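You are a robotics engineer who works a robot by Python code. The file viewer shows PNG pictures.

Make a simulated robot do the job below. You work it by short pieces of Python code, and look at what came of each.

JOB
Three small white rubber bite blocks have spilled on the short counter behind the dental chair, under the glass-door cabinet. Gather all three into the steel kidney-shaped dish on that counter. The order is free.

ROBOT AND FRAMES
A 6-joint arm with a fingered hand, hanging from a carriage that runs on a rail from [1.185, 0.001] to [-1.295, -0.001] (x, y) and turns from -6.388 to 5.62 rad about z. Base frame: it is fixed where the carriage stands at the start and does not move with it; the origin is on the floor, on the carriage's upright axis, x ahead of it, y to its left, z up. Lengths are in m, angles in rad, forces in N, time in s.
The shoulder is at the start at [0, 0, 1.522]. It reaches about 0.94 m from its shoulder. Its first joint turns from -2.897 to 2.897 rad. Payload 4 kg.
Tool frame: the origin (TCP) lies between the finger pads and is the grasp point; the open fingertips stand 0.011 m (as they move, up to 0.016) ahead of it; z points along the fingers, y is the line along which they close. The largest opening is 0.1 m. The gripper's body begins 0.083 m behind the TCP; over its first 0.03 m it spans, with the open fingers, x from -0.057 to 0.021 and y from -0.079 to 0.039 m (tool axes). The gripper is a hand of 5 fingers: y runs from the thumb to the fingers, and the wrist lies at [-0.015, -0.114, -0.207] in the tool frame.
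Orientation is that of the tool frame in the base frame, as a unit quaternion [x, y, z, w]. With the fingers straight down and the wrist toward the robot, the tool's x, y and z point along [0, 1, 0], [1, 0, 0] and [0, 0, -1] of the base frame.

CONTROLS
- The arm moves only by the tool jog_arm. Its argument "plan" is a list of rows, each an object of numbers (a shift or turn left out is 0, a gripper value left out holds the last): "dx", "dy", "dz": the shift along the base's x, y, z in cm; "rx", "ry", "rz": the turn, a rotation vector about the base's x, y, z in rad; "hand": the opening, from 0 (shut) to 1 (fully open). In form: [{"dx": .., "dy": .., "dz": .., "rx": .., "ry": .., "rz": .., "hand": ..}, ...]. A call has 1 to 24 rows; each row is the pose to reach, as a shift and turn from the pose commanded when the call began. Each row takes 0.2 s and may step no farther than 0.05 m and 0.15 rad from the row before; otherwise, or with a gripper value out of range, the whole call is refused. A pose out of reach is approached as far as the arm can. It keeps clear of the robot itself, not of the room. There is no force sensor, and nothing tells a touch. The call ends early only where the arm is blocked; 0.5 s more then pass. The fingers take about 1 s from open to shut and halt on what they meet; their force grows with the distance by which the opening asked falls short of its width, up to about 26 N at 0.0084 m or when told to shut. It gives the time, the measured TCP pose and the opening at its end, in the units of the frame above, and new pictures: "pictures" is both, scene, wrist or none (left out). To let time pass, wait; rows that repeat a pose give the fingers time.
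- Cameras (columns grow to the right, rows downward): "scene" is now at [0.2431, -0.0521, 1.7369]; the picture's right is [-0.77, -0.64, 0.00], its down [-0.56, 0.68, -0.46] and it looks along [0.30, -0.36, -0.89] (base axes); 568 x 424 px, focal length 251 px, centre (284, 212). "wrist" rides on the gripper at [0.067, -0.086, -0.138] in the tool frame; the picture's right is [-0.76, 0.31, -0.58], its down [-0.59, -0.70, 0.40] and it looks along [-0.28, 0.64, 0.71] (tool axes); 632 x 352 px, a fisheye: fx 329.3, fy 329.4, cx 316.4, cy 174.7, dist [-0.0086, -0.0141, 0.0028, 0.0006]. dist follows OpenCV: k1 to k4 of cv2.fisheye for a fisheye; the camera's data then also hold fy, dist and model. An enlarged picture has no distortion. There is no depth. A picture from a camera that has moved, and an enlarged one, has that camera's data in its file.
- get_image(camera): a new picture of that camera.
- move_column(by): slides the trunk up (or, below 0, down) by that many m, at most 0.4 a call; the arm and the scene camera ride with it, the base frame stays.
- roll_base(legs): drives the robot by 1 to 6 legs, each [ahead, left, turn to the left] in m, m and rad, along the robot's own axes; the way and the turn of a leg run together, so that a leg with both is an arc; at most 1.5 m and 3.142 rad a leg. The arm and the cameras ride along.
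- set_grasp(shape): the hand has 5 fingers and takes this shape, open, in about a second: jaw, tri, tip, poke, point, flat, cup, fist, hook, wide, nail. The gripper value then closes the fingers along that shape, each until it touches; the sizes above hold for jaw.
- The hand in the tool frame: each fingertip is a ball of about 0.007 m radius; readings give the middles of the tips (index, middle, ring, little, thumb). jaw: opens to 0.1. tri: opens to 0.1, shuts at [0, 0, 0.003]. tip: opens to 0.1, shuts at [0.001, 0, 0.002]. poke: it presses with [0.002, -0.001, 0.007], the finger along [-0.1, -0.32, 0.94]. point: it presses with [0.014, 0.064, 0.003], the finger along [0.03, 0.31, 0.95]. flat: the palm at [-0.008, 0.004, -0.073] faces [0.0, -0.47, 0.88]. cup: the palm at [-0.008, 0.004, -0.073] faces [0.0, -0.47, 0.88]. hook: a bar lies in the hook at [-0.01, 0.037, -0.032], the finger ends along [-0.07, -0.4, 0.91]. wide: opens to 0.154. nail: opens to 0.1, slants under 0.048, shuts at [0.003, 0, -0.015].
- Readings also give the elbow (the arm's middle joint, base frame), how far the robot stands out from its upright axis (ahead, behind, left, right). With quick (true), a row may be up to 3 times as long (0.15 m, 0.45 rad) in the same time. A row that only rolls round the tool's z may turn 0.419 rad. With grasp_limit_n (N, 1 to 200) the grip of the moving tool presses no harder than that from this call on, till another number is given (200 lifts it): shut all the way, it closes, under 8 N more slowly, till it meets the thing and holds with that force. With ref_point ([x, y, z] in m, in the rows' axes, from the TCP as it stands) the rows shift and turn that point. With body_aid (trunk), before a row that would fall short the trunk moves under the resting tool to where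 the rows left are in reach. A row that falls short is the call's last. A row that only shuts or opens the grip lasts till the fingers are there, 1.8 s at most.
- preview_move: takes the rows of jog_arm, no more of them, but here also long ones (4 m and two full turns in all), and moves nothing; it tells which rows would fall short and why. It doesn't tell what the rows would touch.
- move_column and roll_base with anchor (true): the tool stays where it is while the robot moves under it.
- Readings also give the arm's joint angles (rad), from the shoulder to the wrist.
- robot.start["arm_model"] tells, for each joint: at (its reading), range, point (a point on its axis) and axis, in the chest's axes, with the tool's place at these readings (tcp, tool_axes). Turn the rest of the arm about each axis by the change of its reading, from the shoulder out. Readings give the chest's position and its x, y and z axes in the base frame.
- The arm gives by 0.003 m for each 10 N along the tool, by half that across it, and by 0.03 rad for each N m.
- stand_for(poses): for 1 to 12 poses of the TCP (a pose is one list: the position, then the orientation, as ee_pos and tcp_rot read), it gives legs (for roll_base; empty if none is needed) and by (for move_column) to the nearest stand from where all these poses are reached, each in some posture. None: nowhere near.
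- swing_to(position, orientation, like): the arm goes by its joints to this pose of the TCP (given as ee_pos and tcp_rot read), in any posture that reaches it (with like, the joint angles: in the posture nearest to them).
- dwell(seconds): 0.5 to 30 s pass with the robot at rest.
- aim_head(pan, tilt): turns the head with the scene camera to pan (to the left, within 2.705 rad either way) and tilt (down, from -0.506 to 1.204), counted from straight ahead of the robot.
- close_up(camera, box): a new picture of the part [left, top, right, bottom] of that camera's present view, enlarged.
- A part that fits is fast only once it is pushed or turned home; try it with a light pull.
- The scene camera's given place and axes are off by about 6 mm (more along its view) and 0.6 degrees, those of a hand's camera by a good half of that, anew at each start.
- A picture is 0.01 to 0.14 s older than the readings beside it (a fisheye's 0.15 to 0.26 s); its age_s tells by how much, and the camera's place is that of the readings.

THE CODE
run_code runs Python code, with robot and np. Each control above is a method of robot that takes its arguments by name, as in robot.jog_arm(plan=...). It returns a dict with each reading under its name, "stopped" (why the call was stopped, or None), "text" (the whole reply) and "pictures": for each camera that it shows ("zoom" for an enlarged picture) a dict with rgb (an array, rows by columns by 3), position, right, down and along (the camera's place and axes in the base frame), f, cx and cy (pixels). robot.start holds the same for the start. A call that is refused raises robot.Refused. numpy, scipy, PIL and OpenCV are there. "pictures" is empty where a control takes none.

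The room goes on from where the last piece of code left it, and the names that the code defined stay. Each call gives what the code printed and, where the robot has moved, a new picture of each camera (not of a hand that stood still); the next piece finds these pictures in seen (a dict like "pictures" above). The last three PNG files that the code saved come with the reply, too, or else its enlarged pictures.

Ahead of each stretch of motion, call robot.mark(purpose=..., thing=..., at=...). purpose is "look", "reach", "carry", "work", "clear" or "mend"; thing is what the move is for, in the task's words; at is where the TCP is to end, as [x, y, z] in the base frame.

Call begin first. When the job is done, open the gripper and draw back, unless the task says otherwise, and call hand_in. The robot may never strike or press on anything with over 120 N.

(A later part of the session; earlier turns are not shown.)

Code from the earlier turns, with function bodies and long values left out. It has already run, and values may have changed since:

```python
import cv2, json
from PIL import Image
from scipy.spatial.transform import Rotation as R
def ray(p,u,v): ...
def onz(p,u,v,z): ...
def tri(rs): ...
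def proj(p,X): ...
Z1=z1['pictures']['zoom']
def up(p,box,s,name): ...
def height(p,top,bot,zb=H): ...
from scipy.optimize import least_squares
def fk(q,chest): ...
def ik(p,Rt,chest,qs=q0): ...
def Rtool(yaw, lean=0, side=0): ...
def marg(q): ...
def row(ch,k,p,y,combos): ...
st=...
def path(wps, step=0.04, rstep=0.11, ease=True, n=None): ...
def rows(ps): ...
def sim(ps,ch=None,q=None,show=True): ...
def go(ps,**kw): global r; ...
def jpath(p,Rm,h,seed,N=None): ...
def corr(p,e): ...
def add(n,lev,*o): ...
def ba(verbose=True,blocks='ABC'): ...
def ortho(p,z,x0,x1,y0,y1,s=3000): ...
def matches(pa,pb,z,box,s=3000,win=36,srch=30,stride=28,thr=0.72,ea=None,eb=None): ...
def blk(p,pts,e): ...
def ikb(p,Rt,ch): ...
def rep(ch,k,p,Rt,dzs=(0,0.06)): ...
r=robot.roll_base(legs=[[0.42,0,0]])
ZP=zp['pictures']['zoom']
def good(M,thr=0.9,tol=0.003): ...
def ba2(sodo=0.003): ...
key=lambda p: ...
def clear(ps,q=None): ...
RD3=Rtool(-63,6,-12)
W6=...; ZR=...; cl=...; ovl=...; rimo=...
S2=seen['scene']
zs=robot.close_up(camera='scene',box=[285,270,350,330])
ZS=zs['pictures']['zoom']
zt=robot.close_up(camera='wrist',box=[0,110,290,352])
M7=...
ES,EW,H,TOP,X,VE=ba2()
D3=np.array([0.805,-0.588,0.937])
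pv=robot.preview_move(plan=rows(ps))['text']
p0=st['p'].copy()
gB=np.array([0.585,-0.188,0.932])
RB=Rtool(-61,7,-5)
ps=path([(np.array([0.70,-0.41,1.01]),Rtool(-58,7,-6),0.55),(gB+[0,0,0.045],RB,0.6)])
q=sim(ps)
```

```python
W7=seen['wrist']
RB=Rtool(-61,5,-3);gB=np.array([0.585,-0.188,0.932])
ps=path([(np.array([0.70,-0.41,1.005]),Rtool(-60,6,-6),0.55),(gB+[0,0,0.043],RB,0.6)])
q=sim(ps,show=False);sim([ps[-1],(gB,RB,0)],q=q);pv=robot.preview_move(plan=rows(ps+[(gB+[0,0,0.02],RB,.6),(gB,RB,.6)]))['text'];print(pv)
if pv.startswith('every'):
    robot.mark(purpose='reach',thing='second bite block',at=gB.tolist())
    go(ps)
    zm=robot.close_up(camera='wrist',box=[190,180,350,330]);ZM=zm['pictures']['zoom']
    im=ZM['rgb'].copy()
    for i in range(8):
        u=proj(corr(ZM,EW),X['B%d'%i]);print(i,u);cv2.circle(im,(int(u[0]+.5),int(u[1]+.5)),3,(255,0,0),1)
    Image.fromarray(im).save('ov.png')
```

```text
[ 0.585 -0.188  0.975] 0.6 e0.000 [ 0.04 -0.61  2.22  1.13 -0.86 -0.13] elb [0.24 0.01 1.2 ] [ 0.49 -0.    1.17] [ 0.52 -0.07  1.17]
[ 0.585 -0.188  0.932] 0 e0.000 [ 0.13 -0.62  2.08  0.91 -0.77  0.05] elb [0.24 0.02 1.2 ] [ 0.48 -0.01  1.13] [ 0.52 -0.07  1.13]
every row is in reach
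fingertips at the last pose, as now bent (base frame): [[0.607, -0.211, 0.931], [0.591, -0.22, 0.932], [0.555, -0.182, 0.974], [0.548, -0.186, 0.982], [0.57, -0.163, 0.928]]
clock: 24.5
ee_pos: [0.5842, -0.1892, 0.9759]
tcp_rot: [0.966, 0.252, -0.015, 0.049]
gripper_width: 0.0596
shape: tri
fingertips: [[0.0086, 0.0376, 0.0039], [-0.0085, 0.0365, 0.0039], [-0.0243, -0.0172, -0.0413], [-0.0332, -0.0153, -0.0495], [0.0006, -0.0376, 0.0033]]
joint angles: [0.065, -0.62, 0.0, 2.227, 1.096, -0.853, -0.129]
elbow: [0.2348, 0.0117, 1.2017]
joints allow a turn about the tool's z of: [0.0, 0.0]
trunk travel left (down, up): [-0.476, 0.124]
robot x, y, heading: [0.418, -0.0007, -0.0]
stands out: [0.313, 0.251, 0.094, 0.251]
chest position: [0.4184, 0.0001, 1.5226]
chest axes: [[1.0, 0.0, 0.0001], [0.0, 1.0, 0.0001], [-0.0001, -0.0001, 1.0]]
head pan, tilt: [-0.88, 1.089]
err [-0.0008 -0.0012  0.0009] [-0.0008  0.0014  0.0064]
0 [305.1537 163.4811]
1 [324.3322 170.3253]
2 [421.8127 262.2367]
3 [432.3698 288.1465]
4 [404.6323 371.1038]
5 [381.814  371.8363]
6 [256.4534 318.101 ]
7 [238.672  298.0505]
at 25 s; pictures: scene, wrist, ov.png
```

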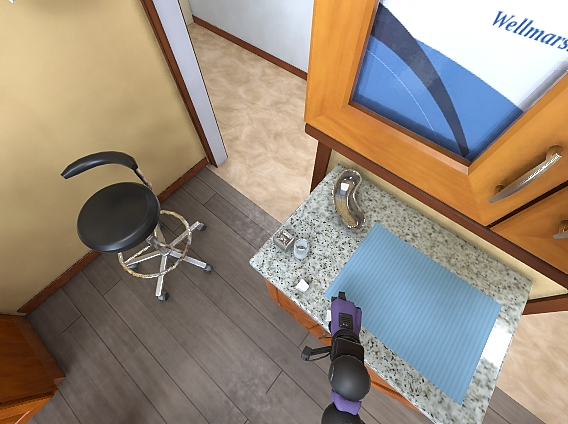

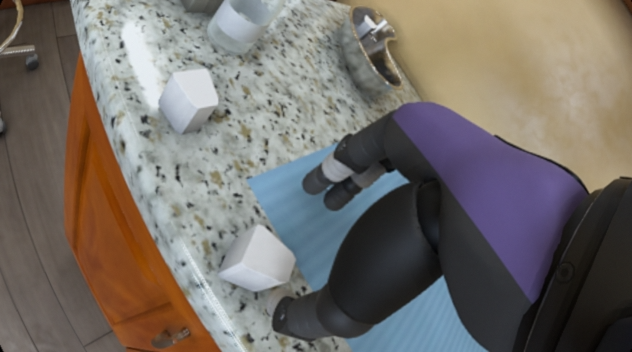

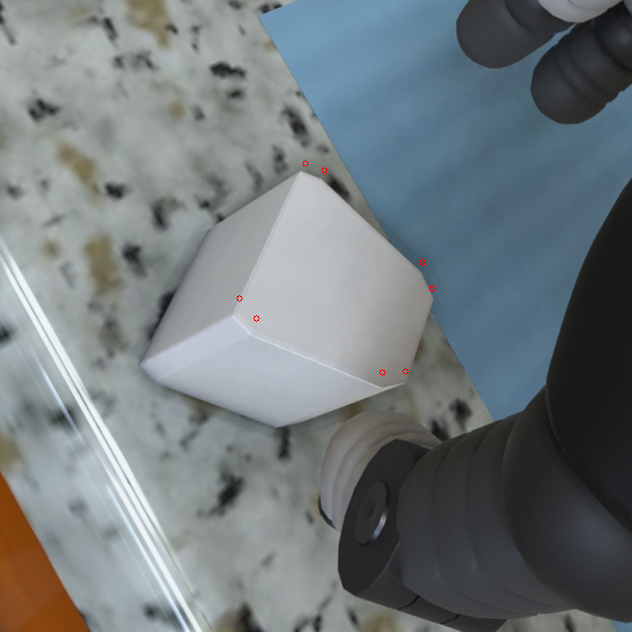

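```python
W8=seen['wrist']
zu=robot.close_up(camera='wrist',box=[140,0,300,145]);ZU=zu['pictures']['zoom']
PB=blk(ZM,[(301,171),(321,178),(421,270),(433,298),(404,383),(382,387),(250,333),(233,316)],EW)
mid=(PB[0]+PB[7]+PB[3]+PB[4])/4
# first grasp showed the block 2 mm nearer the thumb than measured
gB=np.r_[mid[:2]-0.001*RB[:2,1]+0.0005*RB[:2,0]+[0.0005,0.0008],0.9315];print(gB)
robot.mark(purpose='reach',thing='second bite block',at=gB.tolist())
go(path([(gB,RB,0.55)],step=0.018))
zi=robot.close_up(camera='wrist',box=[235,150,385,330]);ZI=zi['pictures']['zoom']
im=ZI['rgb'].copy()
for P in PB:
    u=proj(corr(ZI,EW),P);cv2.circle(im,(int(u[0]+.5),int(u[1]+.5)),3,(255,0,0),1)
Image.fromarray(im).save('ov.png')
```

```text
[[ 0.6044 -0.1907]
 [ 0.6016 -0.1936]
 [ 0.5786 -0.2026]
 [ 0.5733 -0.2017]
 [ 0.5652 -0.1873]
 [ 0.5671 -0.1832]
 [ 0.5866 -0.1671]
 [ 0.5902 -0.166 ]]
mid [ 0.5833 -0.1865  0.9412] len 0.03234604745538422 yaw 29.987849226592434 wide 0.02842738482480037
[ 0.5837 -0.1845  0.9315]
clock: 25.6
ee_pos: [0.5837, -0.1838, 0.932]
tcp_rot: [0.967, 0.252, -0.012, 0.046]
gripper_width: 0.055
shape: tri
fingertips: [[0.0093, 0.0336, 0.004], [-0.0082, 0.0339, 0.004], [-0.0243, -0.0172, -0.0413], [-0.0332, -0.0153, -0.0495], [-0.0003, -0.034, 0.0029]]
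joint angles: [0.119, -0.628, 0.0, 2.08, 0.897, -0.771, 0.07]
elbow: [0.2334, 0.021, 1.203]
joints allow a turn about the tool's z of: [0.0, 0.0]
trunk travel left (down, up): [-0.476, 0.124]
robot x, y, heading: [0.4179, -0.0007, -0.0]
stands out: [0.312, 0.255, 0.094, 0.246]
chest position: [0.4183, 0.0001, 1.5226]
chest axes: [[1.0, 0.0, 0.0], [0.0, 1.0, 0.0], [0.0, 0.0, 1.0]]
head pan, tilt: [-0.88, 1.089]
err [-0.      0.0007  0.0005] [ 0.0066 -0.003   0.0061]
at 26 s; pictures: scene, wrist, ov.png
```

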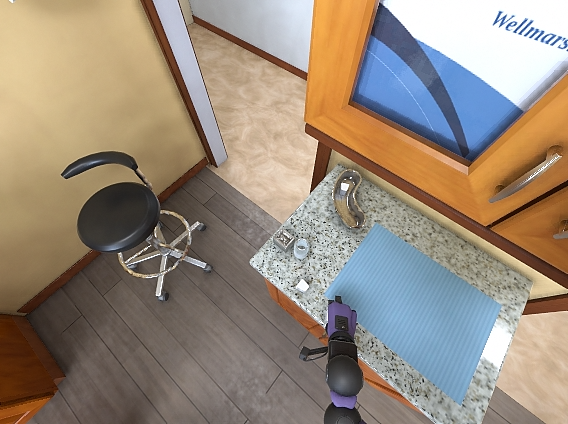

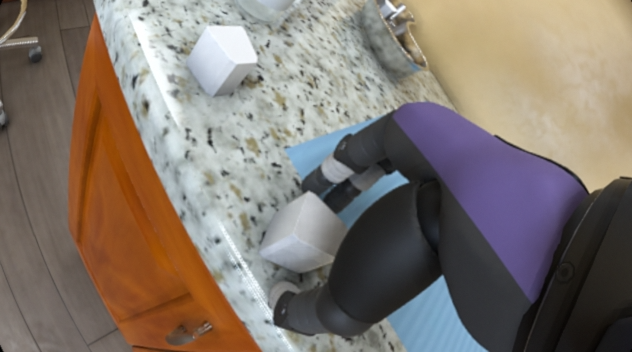

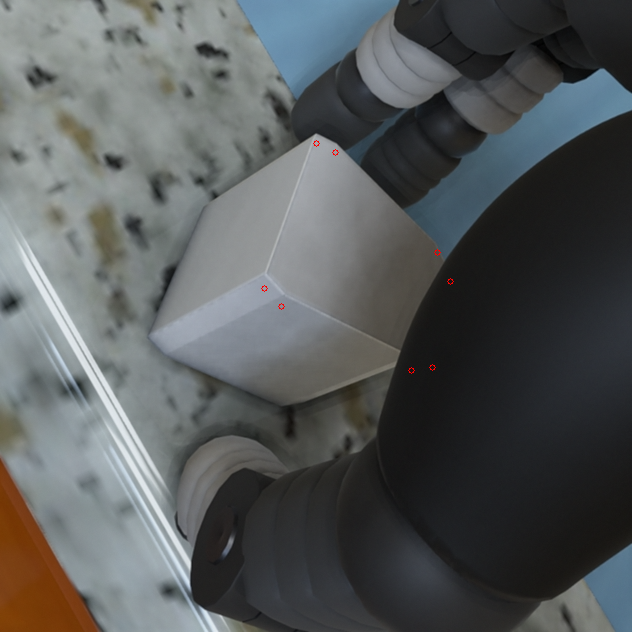

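```python
go([(st['p'],st['R'],0.0)],grasp_limit_n=10)
holdB=dict(p=np.array(r['ee_pos']),R=R.from_quat(r['tcp_rot']).as_matrix())
zi=robot.close_up(camera='wrist',box=[235,150,385,330]);ZI=zi['pictures']['zoom']
zv=robot.close_up(camera='scene',box=[310,160,390,238]);ZV=zv['pictures']['zoom']
cv_=corr(ZV,VE[('s',key(ZP))])
def grid(c,zz,bx=(0.64,0.88,-0.70,-0.43)):
    a=ortho(c,zz,*bx,s=3000).copy()
    for x in np.arange(0.66,0.88,0.02): cv2.line(a,(int((x-bx[0])*3000),0),(int((x-bx[0])*3000),809),(255,0,0),1);cv2.putText(a,'%.2f'%x,(int((x-bx[0])*3000)-16,12),0,0.42,(255,255,0),1)
    for y in np.arange(-0.68,-0.43,0.02): cv2.line(a,(0,int((bx[3]-y)*3000)),(720,int((bx[3]-y)*3000)),(255,0,0),1);cv2.putText(a,'%.2f'%y,(0,int((bx[3]-y)*3000)),0,0.42,(255,255,0),1)
    return a
Image.fromarray(np.hstack([grid(corr(ZP,VE[('s',key(ZP))]),H+0.004),grid(cv_,H+0.004)])).save('ov0.png')
Image.fromarray(grid(cv_,H+0.036)).save('ov.png');Image.fromarray(ZI['rgb']).save('zi.png')
```

```text
clock: 28.4
ee_pos: [0.5833, -0.1845, 0.9327]
tcp_rot: [0.967, 0.252, -0.012, 0.046]
gripper_width: 0.0154
shape: tri
fingertips: [[0.0076, 0.0062, 0.0027], [-0.0085, 0.0022, 0.0048], [-0.0224, -0.0179, -0.046], [-0.0315, -0.0181, -0.0549], [0.0004, -0.0317, 0.003]]
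joint angles: [0.119, -0.63, 0.0, 2.082, 0.897, -0.773, 0.068]
elbow: [0.2336, 0.0241, 1.2037]
joints allow a turn about the tool's z of: [0.0, 0.0]
trunk travel left (down, up): [-0.476, 0.124]
robot x, y, heading: [0.4179, -0.0007, -0.0]
stands out: [0.313, 0.255, 0.094, 0.228]
chest position: [0.4183, 0.0001, 1.5226]
chest axes: [[1.0, 0.0, 0.0], [0.0, 1.0, 0.0], [0.0, 0.0, 1.0]]
head pan, tilt: [-0.88, 1.089]
err [-0.0004  0.      0.0012] [ 0.0066 -0.003   0.0061]
at 28 s; pictures: scene, wrist, ov0.png, ov.png, zi.png
```

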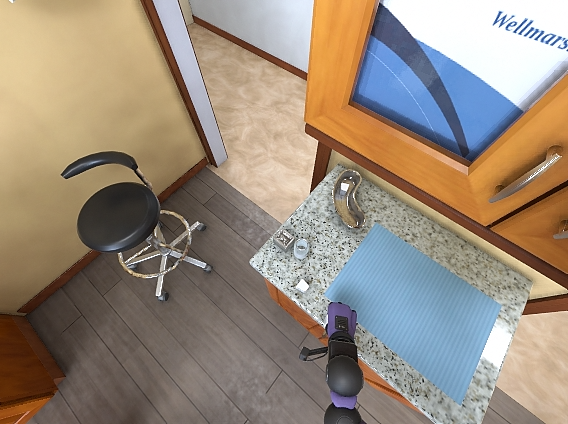

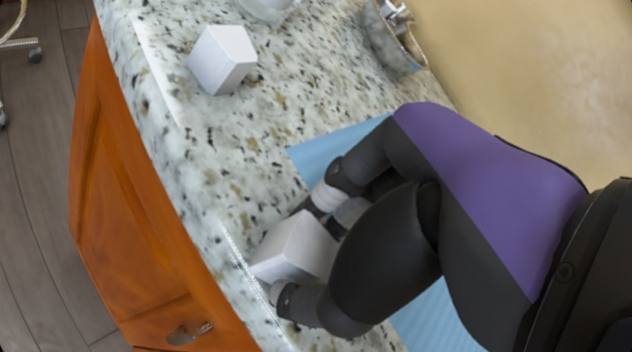

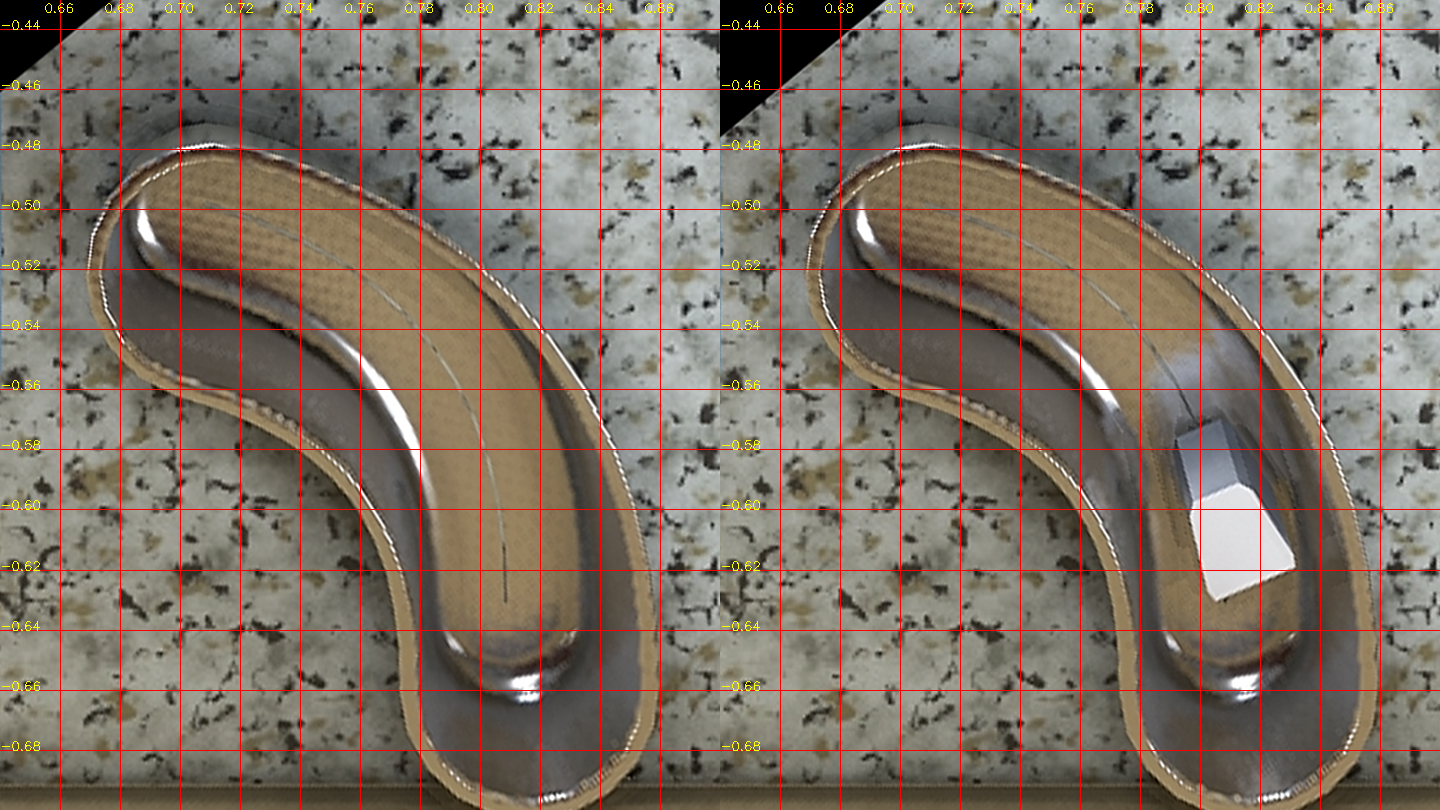

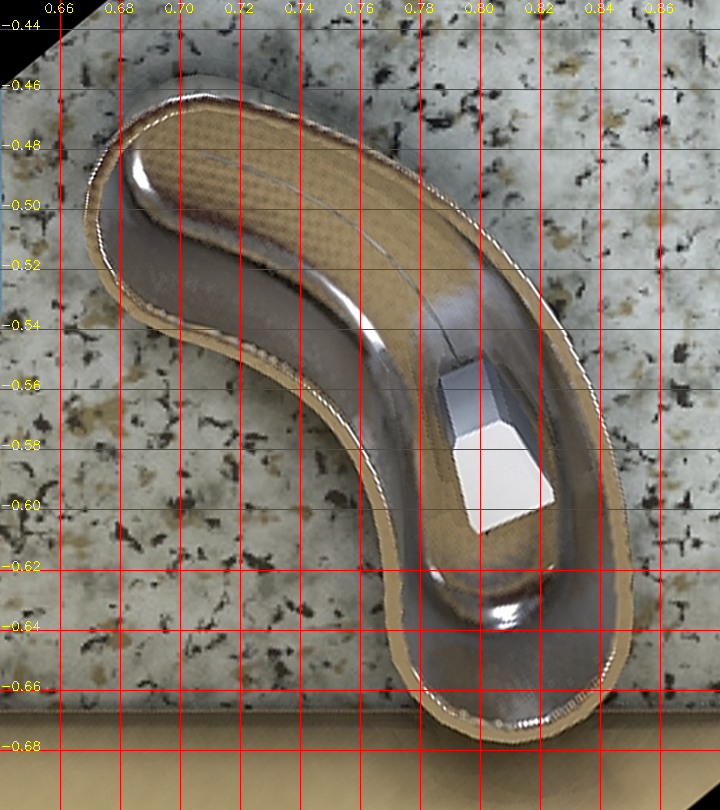

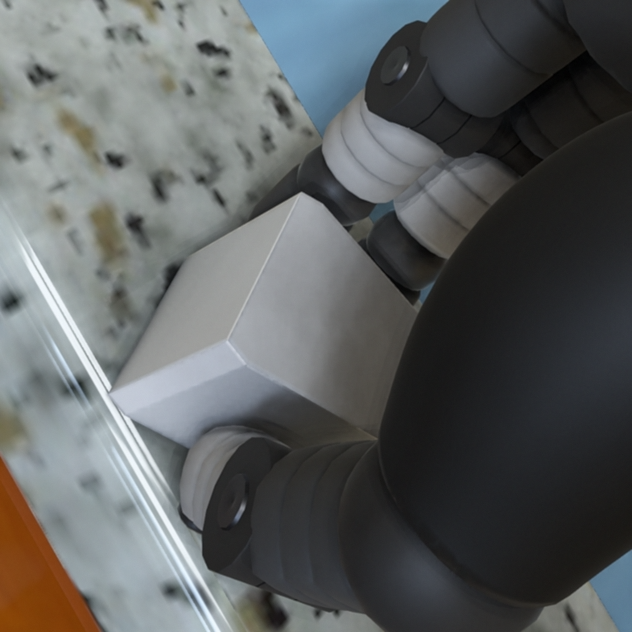

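```python
robot.mark(purpose='carry',thing='second bite block to the kidney dish',at=[0.78,-0.542,0.937])
ps=path([(st['p']+[0.001,-0.004,0.02],RB,0),(st['p']+[0.018,-0.04,0.048],Rtool(-59,5,-4),0)],step=0.02)
pv=robot.preview_move(plan=rows(ps))['text'];print(pv)
if pv.startswith('every'):
    go(ps)
    zi=robot.close_up(camera='wrist',box=[235,150,385,330]);ZI=zi['pictures']['zoom']
```

```text
every row is in reach
fingertips at the last pose, as now bent (base frame): [[0.611, -0.227, 0.979], [0.595, -0.231, 0.977], [0.573, -0.217, 1.026], [0.565, -0.22, 1.036], [0.585, -0.198, 0.975]]
clock: 29.7
ee_pos: [0.6017, -0.226, 0.9799]
tcp_rot: [0.963, 0.265, -0.02, 0.049]
gripper_width: 0.0133
shape: tri
fingertips: [[0.0076, 0.0062, 0.0027], [-0.0119, -0.0024, 0.0036], [-0.0238, -0.0202, -0.0554], [-0.0325, -0.0171, -0.0613], [-0.0008, -0.031, 0.0034]]
joint angles: [0.463, -0.539, 0.0, 2.206, 0.717, -0.915, -0.19]
elbow: [0.279, 0.0742, 1.1847]
joints allow a turn about the tool's z of: [0.0, 0.0]
trunk travel left (down, up): [-0.476, 0.124]
robot x, y, heading: [0.4179, -0.0007, -0.0]
stands out: [0.312, 0.218, 0.14, 0.268]
chest position: [0.4183, 0.0001, 1.5226]
chest axes: [[1.0, 0.0, -0.0001], [0.0, 1.0, 0.0001], [0.0001, -0.0001, 1.0]]
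head pan, tilt: [-0.88, 1.089]
err [-0.     -0.0015  0.0004] [ 0.0055 -0.0026 -0.0008]
at 30 s; pictures: scene, wrist, 081_zoom.png
```

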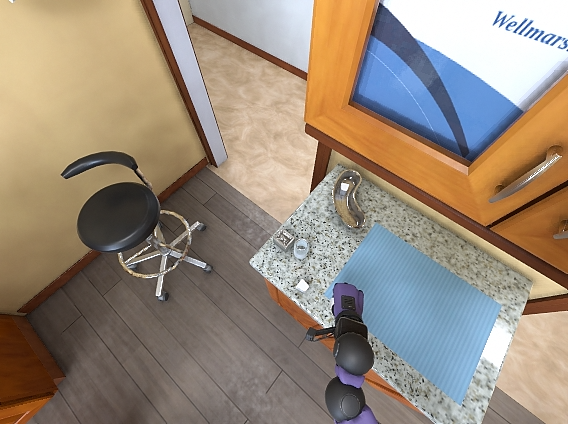

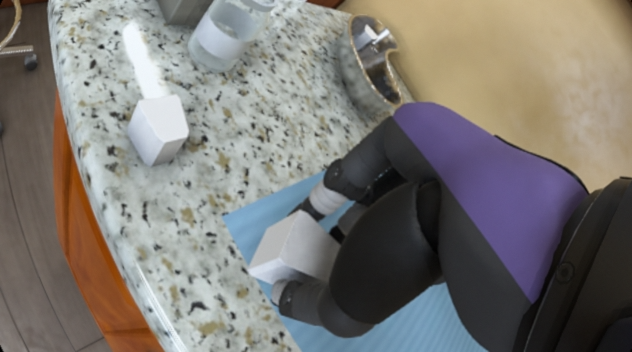

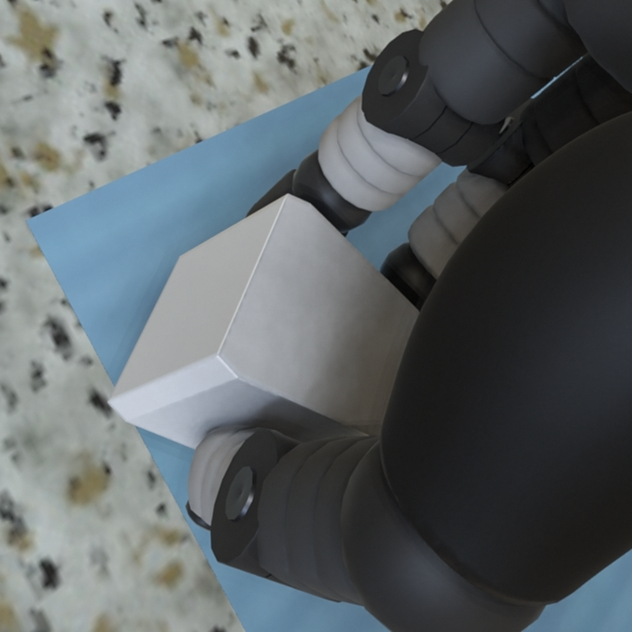

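```python
W9=seen['wrist']
BM=np.array([[0.016,-0.014],[0.0128,-0.0153],[-0.0122,-0.0113],[-0.016,-0.008],[-0.016,0.008],[-0.0122,0.0113],[0.0128,0.0153],[0.016,0.014]])
def pnp(Z,pts,rr,yaw0):
    c=corr(Z,EW);Rt=R.from_quat(rr['tcp_rot']).as_matrix();pt=np.array(rr['ee_pos'])
    def pose(x): return pt+x[:3],R.from_rotvec(x[3:]).as_matrix()@R.from_euler('z',yaw0,degrees=True).as_matrix()
    def f(x):
        t,Rb=pose(x);return np.concatenate([proj(c,t+Rb@np.r_[BM[i],0.0157*s])-np.array(uv) for (i,s),uv in pts.items()])
    s=least_squares(f,np.array([0,0,-0.006,0,0,0.]));t,Rb=pose(s.x)
    print('rms',np.sqrt(np.mean(s.fun**2)),'centre in tool',Rt.T@(t-pt),'base off',t-pt,'euler',R.from_matrix(Rb).as_euler('zyx',degrees=True))
    return Rt.T@(t-pt),Rt.T@Rb
cB,RBt=pnp(ZI,{(0,1):(287,194),(7,1):(217,356),(6,1):(238,376),(7,-1):(109,402),(6,-1):(130,421),(0,-1):(181,256)},r,31)
zi2=robot.close_up(camera='wrist',box=[235,150,385,330]);print(zi2['text'])
print(np.abs(cv2.GaussianBlur(zi2['pictures']['zoom']['rgb'],(0,0),2).astype(int)-cv2.GaussianBlur(ZI['rgb'],(0,0),2)).max())
print(np.round(RBt,3));print([np.round(RBt.T@(np.array(t)-cB),4) for t in r['fingertips']])
```

```text
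rms 1.9911678631006235 centre in tool [-0.0001 -0.0121  0.0028] base off [-0.0064  0.01   -0.0038] euler [31.1999  0.8521 -3.8011]
3.19 times; it has an f, cx and cy of its own
5
[[ 1.    -0.008 -0.018]
 [-0.007 -0.999  0.035]
 [-0.018 -0.034 -0.999]]
[array([ 0.0076, -0.0184,  0.0006]), array([-0.0118, -0.0097, -0.0002]), array([-0.0225,  0.0102,  0.0583]), array([-0.0312,  0.0074,  0.0645]), array([-0.0005,  0.0188, -0.0012])]
at 30 s; pictures: 083_zoom.png
```

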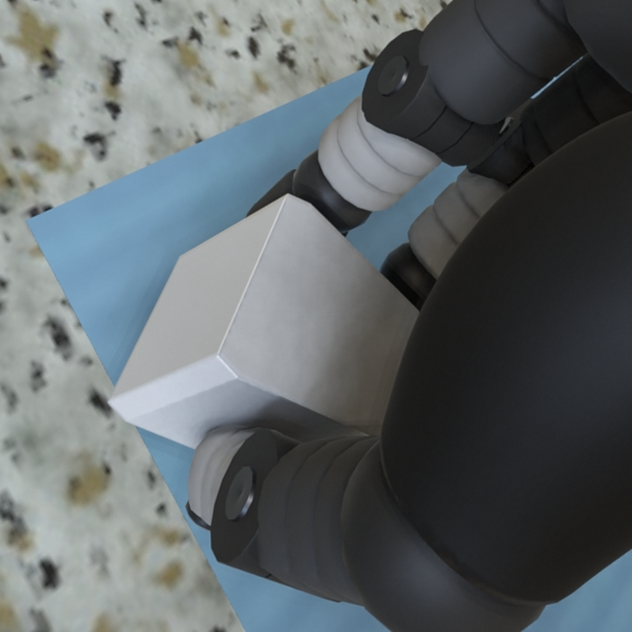

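```python
RD2=Rtool(-48,6,-6);D2=np.array([0.7835,-0.547,0.936])
ps=path([(np.array([0.685,-0.40,0.998]),Rtool(-53,6,-5),0),(D2+[-0.004,0.005,0.056],RD2,0)],step=0.035)
q=sim(ps);sim([(D2,RD2,0)],q=q);print('cabinet clearance',clear(ps+[(D2,RD2,0)]))
pv=robot.preview_move(plan=rows(ps+[(D2+[0,0,0.025],RD2,0),(D2,RD2,0)]))['text'];print(pv)
if pv.startswith('every'):
    robot.mark(purpose='carry',thing='second bite block to the kidney dish',at=D2.tolist())
    go(ps)
    zr=robot.close_up(camera='wrist',box=[150,120,400,352]);ZR=zr['pictures']['zoom']
    rimo=rimo+[0.001,-0.002];cl=cl+[0.001,-0.002]
    ovl(ZR,EW)
```

```text
[ 0.609 -0.242  0.982] 0.0 e0.000 [ 0.56 -0.5   2.19  0.63 -0.93 -0.21] elb [0.3  0.08 1.18] [ 0.51 -0.06  1.17] [ 0.54 -0.13  1.18]
[ 0.617 -0.261  0.986] 0.0 e0.000 [ 0.67 -0.45  2.17  0.51 -0.96 -0.22] elb [0.32 0.08 1.17] [ 0.52 -0.08  1.17] [ 0.55 -0.15  1.18]
[ 0.626 -0.284  0.989] 0.0 e0.000 [ 0.76 -0.39  2.14  0.4  -0.99 -0.21] elb [0.34 0.07 1.17] [ 0.52 -0.1   1.17] [ 0.55 -0.17  1.18]
[ 0.639 -0.31   0.992] 0.0 e0.000 [ 0.84 -0.32  2.09  0.3  -1.02 -0.2 ] elb [0.37 0.06 1.16] [ 0.53 -0.13  1.17] [ 0.56 -0.2   1.19]
[ 0.653 -0.34   0.995] 0.0 e0.000 [ 0.91 -0.23  2.03  0.21 -1.05 -0.19] elb [0.39 0.04 1.15] [ 0.54 -0.16  1.17] [ 0.58 -0.23  1.19]
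[ 0.67  -0.373  0.997] 0.0 e0.000 [ 0.95 -0.13  1.95  0.12 -1.06 -0.17] elb [0.41 0.01 1.15] [ 0.56 -0.2   1.17] [ 0.59 -0.26  1.19]
[ 0.688 -0.406  0.998] 0.0 e0.000 [ 0.99 -0.03  1.85  0.05 -1.06 -0.15] elb [ 0.43 -0.02  1.15] [ 0.57 -0.23  1.17] [ 0.61 -0.3   1.19]
[ 0.707 -0.437  0.998] 0.0 e0.000 [ 1.01  0.06  1.74  0.   -1.04 -0.13] elb [ 0.45 -0.05  1.15] [ 0.59 -0.26  1.17] [ 0.63 -0.33  1.19]
[ 0.725 -0.466  0.997] 0.0 e0.000 [ 1.02  0.15  1.62 -0.03 -1.02 -0.13] elb [ 0.47 -0.08  1.16] [ 0.6  -0.29  1.18] [ 0.64 -0.36  1.19]
[ 0.741 -0.49   0.996] 0.0 e0.000 [ 1.02  0.23  1.51 -0.04 -0.99 -0.13] elb [ 0.48 -0.1   1.17] [ 0.61 -0.32  1.18] [ 0.66 -0.38  1.19]
[ 0.756 -0.51   0.995] 0.0 e0.000 [ 1.02  0.3   1.41 -0.05 -0.96 -0.13] elb [ 0.5  -0.13  1.18] [ 0.63 -0.34  1.18] [ 0.67 -0.4   1.19]
[ 0.768 -0.527  0.994] 0.0 e0.000 [ 1.02  0.37  1.31 -0.06 -0.92 -0.14] elb [ 0.51 -0.14  1.19] [ 0.64 -0.36  1.18] [ 0.68 -0.42  1.19]
[ 0.78  -0.542  0.992] 0.0 e0.000 [ 1.02  0.42  1.22 -0.06 -0.89 -0.15] elb [ 0.52 -0.16  1.2 ] [ 0.65 -0.37  1.18] [ 0.69 -0.44  1.19]
[ 0.784 -0.547  0.936] 0 e0.000 [ 1.01  0.47  0.97 -0.05 -0.69 -0.16] elb [ 0.53 -0.17  1.21] [ 0.65 -0.38  1.14] [ 0.7  -0.44  1.13]
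cabinet clearance 0.08454081701064248
every row is in reach
fingertips at the last pose, as now bent (base frame): [[0.793, -0.547, 0.935], [0.773, -0.555, 0.935], [0.753, -0.54, 0.992], [0.748, -0.547, 1.0], [0.761, -0.526, 0.931]]
clock: 32.8
ee_pos: [0.7792, -0.5419, 0.9928]
tcp_rot: [0.932, 0.355, -0.03, 0.064]
gripper_width: 0.0099
shape: tri
fingertips: [[0.0075, 0.0037, 0.0008], [-0.0082, -0.0015, 0.0037], [-0.0238, -0.0202, -0.0554], [-0.0325, -0.0171, -0.0613], [0.0004, -0.03, 0.0023]]
joint angles: [1.021, 0.431, 0.0, 1.215, -0.07, -0.895, -0.14]
elbow: [0.5175, -0.1631, 1.2007]
joints allow a turn about the tool's z of: [1.222, -0.873]
trunk travel left (down, up): [-0.476, 0.124]
robot x, y, heading: [0.4179, -0.0007, -0.0]
stands out: [0.402, 0.097, 0.097, 0.589]
chest position: [0.4183, 0.0002, 1.5226]
chest axes: [[1.0, 0.0, -0.0001], [0.0, 1.0, 0.0001], [0.0001, -0.0001, 1.0]]
head pan, tilt: [-0.88, 1.089]
err [-0.0003  0.0001  0.0008] [0.0066 0.0024 0.0001]
at 33 s; pictures: scene, wrist, ov.png
```

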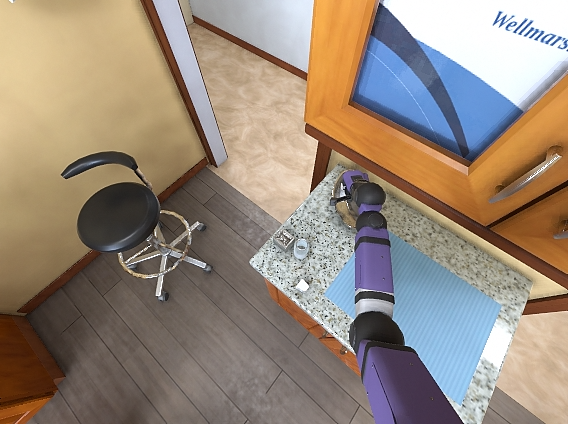

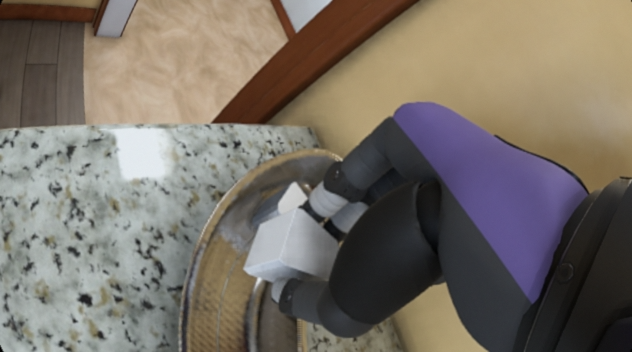

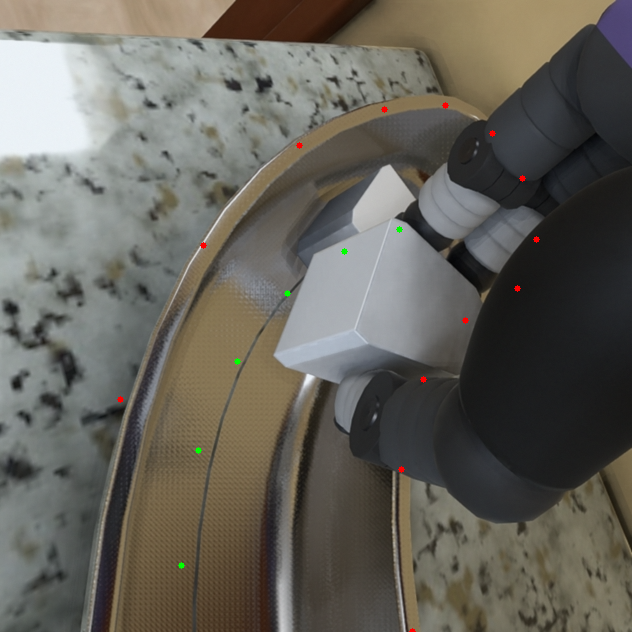

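```python
D2=np.array([0.7815,-0.548,0.9355])
go(path([(D2,RD2,0)],step=0.017))
zi=robot.close_up(camera='wrist',box=[200,120,420,340]);ZI=zi['pictures']['zoom'];ovl(ZI,EW)
```

```text
clock: 34.0
ee_pos: [0.781, -0.5482, 0.9367]
tcp_rot: [0.933, 0.354, -0.03, 0.065]
gripper_width: 0.01
shape: tri
fingertips: [[0.0075, 0.0037, 0.0008], [-0.0082, -0.0015, 0.0037], [-0.0238, -0.0202, -0.0554], [-0.0325, -0.0171, -0.0613], [0.0004, -0.03, 0.0023]]
joint angles: [1.023, 0.476, 0.0, 0.967, -0.058, -0.693, -0.157]
elbow: [0.5268, -0.1742, 1.2111]
joints allow a turn about the tool's z of: [0.873, -0.698]
trunk travel left (down, up): [-0.476, 0.124]
robot x, y, heading: [0.4179, -0.0007, -0.0]
stands out: [0.404, 0.097, 0.097, 0.594]
chest position: [0.4183, 0.0001, 1.5226]
chest axes: [[1.0, 0.0, 0.0], [0.0, 1.0, 0.0], [0.0, 0.0, 1.0]]
head pan, tilt: [-0.88, 1.089]
err [-0.0005 -0.0002  0.0012] [ 0.0048  0.0015 -0.0024]
at 34 s; pictures: scene, wrist, ov.png
```

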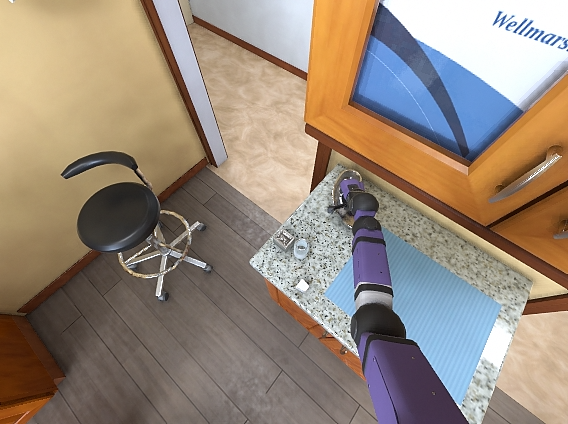

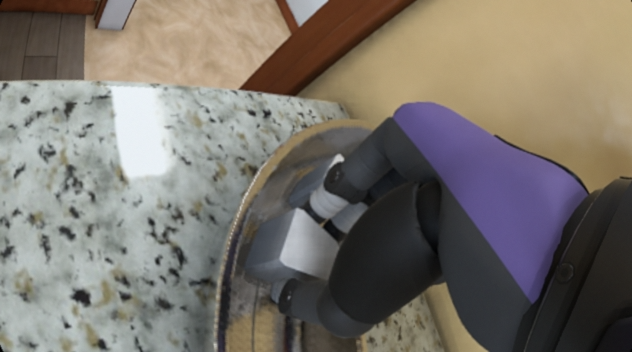

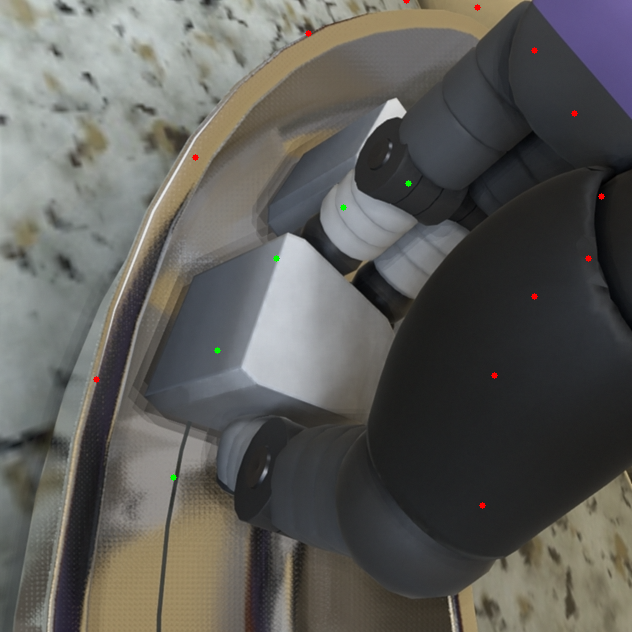

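```python
p0=st['p'].copy();yb=np.r_[RD2[:2,1],0]
end=p0-0.018*yb+[0,0,0.06]
robot.mark(purpose='clear',thing='second bite block',at=end.tolist())
go([(p0-0.007*yb,RD2,0.28),(p0-0.012*yb,RD2,0.40),(p0-0.013*yb+[0,0,0.004],RD2,0.42),(p0-0.013*yb+[0,0,0.016],RD2,0.42),(p0-0.013*yb+[0,0,0.038],RD2,0.42),(end,RD2,0.42)])
zr=robot.close_up(camera='wrist',box=[150,120,400,352]);ZR=zr['pictures']['zoom'];ovl(ZR,EW)
# third block and the jar beside it
cu=corr(ZU,EW)
gC=np.array([0.703,-0.2015,0.9325])
for y,l,s in [(0,5,-12),(0,5,-15),(0,5,-18),(0,3,-15)]: rep(st['ch'],str((y,l,s)),gC,Rtool(y,l,s),dzs=(0,0.05))
```

```text
clock: 35.7
ee_pos: [0.7686, -0.5358, 0.9972]
tcp_rot: [0.933, 0.354, -0.03, 0.065]
gripper_width: 0.0422
shape: tri
fingertips: [[0.0092, 0.0276, 0.0046], [-0.0091, 0.0271, 0.0039], [-0.0228, -0.0169, -0.0414], [-0.033, -0.0154, -0.0484], [0.0004, -0.03, 0.0023]]
joint angles: [1.035, 0.391, 0.0, 1.285, -0.086, -0.925, -0.134]
elbow: [0.5125, -0.1522, 1.1977]
joints allow a turn about the tool's z of: [1.222, -1.047]
trunk travel left (down, up): [-0.476, 0.124]
robot x, y, heading: [0.4179, -0.0007, -0.0]
stands out: [0.393, 0.097, 0.097, 0.588]
chest position: [0.4183, 0.0001, 1.5226]
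chest axes: [[1.0, 0.0, 0.0], [0.0, 1.0, 0.0], [0.0, 0.0, 1.0]]
head pan, tilt: [-0.88, 1.089]
err [-0.0009 -0.0011  0.0017] [ 0.0048  0.0015 -0.0024]
(0, 5, -12) | e0.000 m0.58 [ 1.11 -0.31  1.9  -0.89 -0.83 -0.28] elb[0.07 1.16] w[-0.16  1.13] | e0.000 m0.34 [ 1.16 -0.28  2.06 -1.12 -0.92 -0.03] elb[0.06 1.16] w[-0.17  1.17]
(0, 5, -15) | e0.000 m0.64 [ 1.06 -0.34  1.92 -0.77 -0.8  -0.37] elb[0.08 1.16] w[-0.14  1.13] | e0.000 m0.49 [ 1.11 -0.32  2.08 -0.97 -0.91 -0.16] elb[0.07 1.16] w[-0.15  1.17]
(0, 5, -18) | e0.000 m0.63 [ 1.   -0.38  1.94 -0.64 -0.77 -0.46] elb[0.09 1.16] w[-0.12  1.12] | e0.000 m0.47 [ 1.05 -0.36  2.09 -0.81 -0.9  -0.29] elb[0.08 1.16] w[-0.13  1.16]
(0, 3, -15) | e0.000 m0.63 [ 1.02 -0.34  1.93 -0.73 -0.85 -0.37] elb[0.07 1.16] w[-0.14  1.13] | e0.000 m0.48 [ 1.08 -0.31  2.08 -0.96 -0.96 -0.15] elb[0.07 1.16] w[-0.15  1.17]
at 36 s; pictures: scene, wrist, ov.png
```

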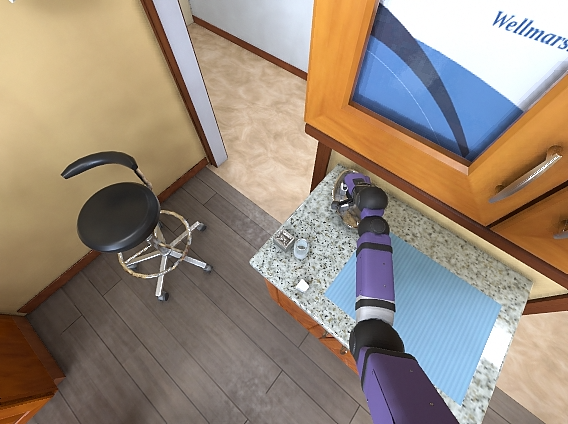

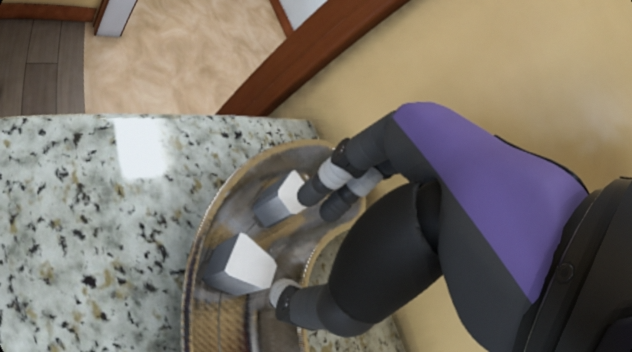

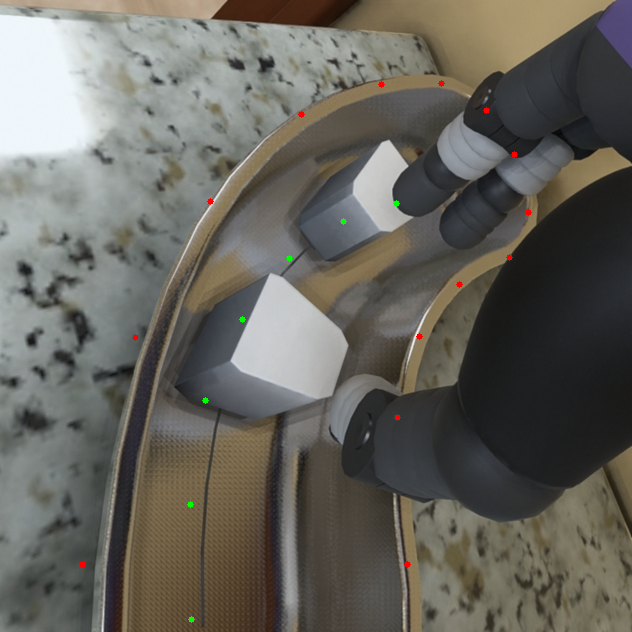

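```python
RC=Rtool(0.5,5,-14)
ps=path([(np.array([0.705,-0.40,1.012]),Rtool(-30,5,-11),0.52),(np.array([0.692,-0.28,1.005]),Rtool(-11,5,-13),0.58),(gC+[0,0,0.043],RC,0.6)])
q=sim(ps);sim([(gC,RC,0)],q=q);pv=robot.preview_move(plan=rows(ps+[(gC+[0,0,0.02],RC,.6),(gC,RC,.6)]))['text'];print(pv)
if pv.startswith('every'):
    robot.mark(purpose='reach',thing='third bite block',at=gC.tolist())
    go(ps)
    zm=robot.close_up(camera='wrist',box=[190,180,350,330]);ZM=zm['pictures']['zoom']
    im=ZM['rgb'].copy()
    for i in range(8):
        u=proj(corr(ZM,EW),X['C%d'%i]);print(i,u);cv2.circle(im,(int(u[0]+.5),int(u[1]+.5)),3,(255,0,0),1)
    Image.fromarray(im).save('ov.png')
```

```text
[ 0.757 -0.516  1.   ] 0.44 e0.000 [ 1.04  0.33  1.39 -0.12 -0.96 -0.15] elb [ 0.5  -0.13  1.18] [ 0.62 -0.35  1.18] [ 0.67 -0.41  1.19]
[ 0.743 -0.495  1.004] 0.45 e0.000 [ 1.06  0.26  1.5  -0.19 -1.01 -0.15] elb [ 0.48 -0.11  1.17] [ 0.6  -0.33  1.18] [ 0.65 -0.39  1.2 ]
[ 0.728 -0.467  1.008] 0.48 e0.000 [ 1.09  0.18  1.62 -0.3  -1.04 -0.13] elb [ 0.47 -0.09  1.16] [ 0.58 -0.32  1.19] [ 0.64 -0.37  1.2 ]
[ 0.714 -0.433  1.011] 0.5 e0.000 [ 1.13  0.1   1.74 -0.45 -1.07 -0.09] elb [ 0.45 -0.07  1.16] [ 0.56 -0.29  1.19] [ 0.62 -0.34  1.21]
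[ 0.704 -0.394  1.012] 0.52 e0.000 [ 1.17  0.02  1.84 -0.64 -1.07 -0.03] elb [ 0.44 -0.04  1.15] [ 0.53 -0.27  1.19] [ 0.6  -0.31  1.21]
[ 0.697 -0.351  1.011] 0.55 e0.000 [ 1.2  -0.05  1.93 -0.84 -1.05  0.03] elb [ 0.42 -0.02  1.15] [ 0.51 -0.25  1.19] [ 0.59 -0.28  1.21]
[ 0.693 -0.309  1.008] 0.57 e0.000 [ 1.23 -0.12  2.   -1.01 -1.01  0.06] elb [0.42 0.01 1.15] [ 0.5  -0.23  1.19] [ 0.57 -0.24  1.2 ]
[ 0.692 -0.273  1.004] 0.58 e0.000 [ 1.24 -0.17  2.04 -1.1  -0.98  0.06] elb [0.41 0.03 1.15] [ 0.49 -0.21  1.19] [ 0.57 -0.22  1.2 ]
[ 0.695 -0.244  0.996] 0.59 e0.000 [ 1.21 -0.23  2.06 -1.1  -0.95 -0.  ] elb [0.4  0.04 1.15] [ 0.49 -0.19  1.18] [ 0.57 -0.2   1.19]
[ 0.698 -0.221  0.985] 0.6 e0.000 [ 1.17 -0.27  2.06 -1.06 -0.93 -0.08] elb [0.39 0.06 1.16] [ 0.49 -0.17  1.17] [ 0.57 -0.18  1.18]
[ 0.703 -0.202  0.976] 0.6 e0.000 [ 1.13 -0.31  2.05 -1.01 -0.9  -0.15] elb [0.39 0.07 1.16] [ 0.49 -0.16  1.16] [ 0.57 -0.17  1.17]
[ 0.703 -0.202  0.932] 0 e0.000 [ 1.09 -0.33  1.91 -0.83 -0.81 -0.34] elb [0.38 0.07 1.16] [ 0.5  -0.15  1.13] [ 0.57 -0.17  1.13]
every row is in reach
fingertips at the last pose, as now bent (base frame): [[0.731, -0.194, 0.93], [0.731, -0.212, 0.934], [0.682, -0.215, 0.977], [0.682, -0.223, 0.988], [0.673, -0.203, 0.928]]
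clock: 38.4
ee_pos: [0.7019, -0.2025, 0.9746]
tcp_rot: [0.702, 0.701, -0.057, 0.113]
gripper_width: 0.0597
shape: tri
fingertips: [[0.0093, 0.037, 0.0046], [-0.0077, 0.0372, 0.0037], [-0.023, -0.0156, -0.0405], [-0.033, -0.0154, -0.0484], [0.0006, -0.0372, 0.0034]]
joint angles: [1.129, -0.305, 0.0, 2.047, -1.016, -0.911, -0.145]
elbow: [0.3863, 0.0697, 1.1579]
joints allow a turn about the tool's z of: [0.175, -0.175]
trunk travel left (down, up): [-0.476, 0.124]
robot x, y, heading: [0.4179, -0.0007, -0.0]
stands out: [0.346, 0.1, 0.141, 0.247]
chest position: [0.4184, -0.0, 1.5226]
chest axes: [[1.0, 0.0, 0.0001], [0.0, 1.0, -0.0001], [-0.0001, 0.0001, 1.0]]
head pan, tilt: [-0.88, 1.089]
err [-0.0011 -0.001  -0.0009] [ 0.0028  0.0085 -0.0003]
0 [411.9888 236.5697]
1 [409.2263 256.2741]
2 [349.3959 366.5229]
3 [329.6868 382.6128]
4 [257.7511 327.9161]
5 [256.9826 294.3893]
6 [298.1674 156.972 ]
7 [309.1037 143.1931]
at 38 s; pictures: scene, wrist, ov.png
```

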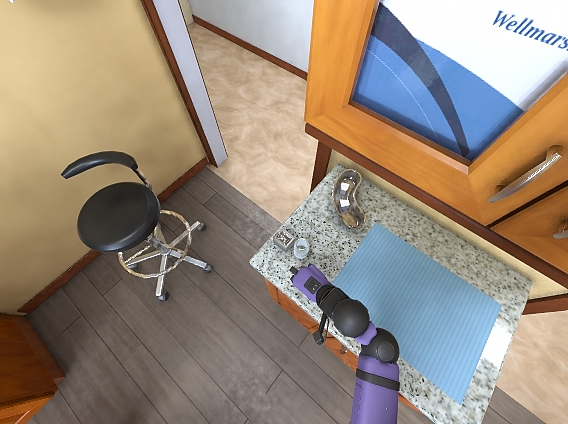

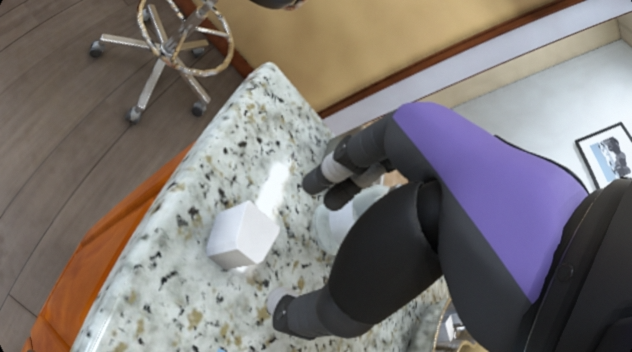

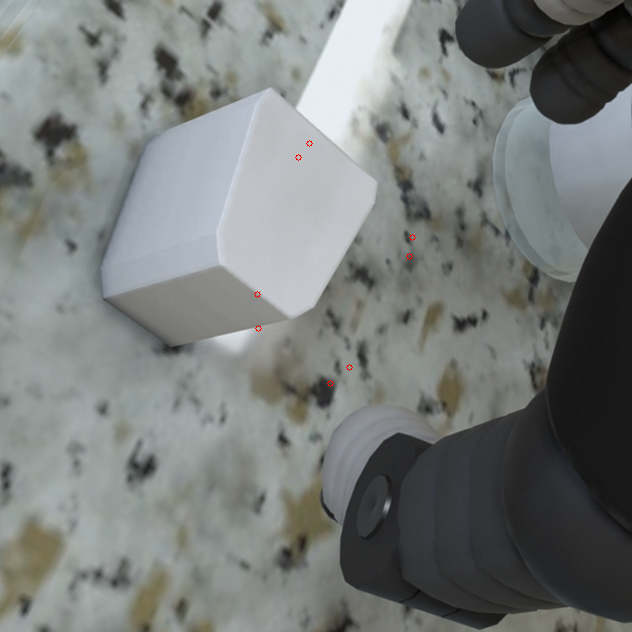

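```python
W10=seen['wrist']
PC=blk(ZM,[(377,181),(375,203),(313,307),(291,319),(220,264),(218,234),(259,100),(270,87)],EW)
print(onz(corr(ZM,EW),103,298,H),onz(corr(ZM,EW),173,346,H))
bx=(0.62,0.82,-0.29,-0.14)
Image.fromarray(np.vstack([np.hstack([ortho(corr(W10,EW),H,*bx),ortho(corr(ZS,ES),H,*bx)]),np.hstack([ortho(corr(W9,EW),H,*bx),ortho(corr(Z1,ES),H,*bx)])])).save('ov.png')
M8=good(matches(W10,Z1,H,(0.62,0.84,-0.29,-0.14),ea=EW,eb=ES,s=2000,win=20,srch=36,stride=20,thr=0.7),0.75)
for m in M8[::max(1,len(M8)//10)]: print(np.round(m[0][:2],3),np.round((m[1]-m[0])[:2]*1000,1),round(m[4],2))
```

```text
[[ 0.7238 -0.2049]
 [ 0.7199 -0.2063]
 [ 0.6964 -0.2028]
 [ 0.6923 -0.1998]
 [ 0.692  -0.1841]
 [ 0.6957 -0.1815]
 [ 0.7194 -0.1769]
 [ 0.7229 -0.1775]]
mid [ 0.7078 -0.1916  0.9412] len 0.031140723471505993 yaw 1.3555685757260016 wide 0.02739294153495698
[ 0.6917 -0.1843  0.9099] [ 0.6922 -0.2002  0.9099]
[ 0.648 -0.168] [ -4.5 -10. ] 0.97
[ 0.718 -0.168] [ -2.  -11.5] 0.97
[ 0.788 -0.168] [  0.5 -13.5] 0.98
[ 0.688 -0.178] [ -3. -11.] 0.93
[ 0.648 -0.188] [ -4.5 -10.5] 0.97
[ 0.658 -0.198] [ -5. -11.] 0.97
[ 0.658 -0.218] [ -5.  -11.5] 0.94
[ 0.768 -0.228] [ -1.5 -14. ] 0.83
[ 0.728 -0.238] [ -3.5 -14. ] 0.97
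[ 0.718 -0.248] [ -4. -14.] 0.95
[ 0.728 -0.258] [ -4.  -14.5] 0.96
at 38 s; pictures: ov.png
```

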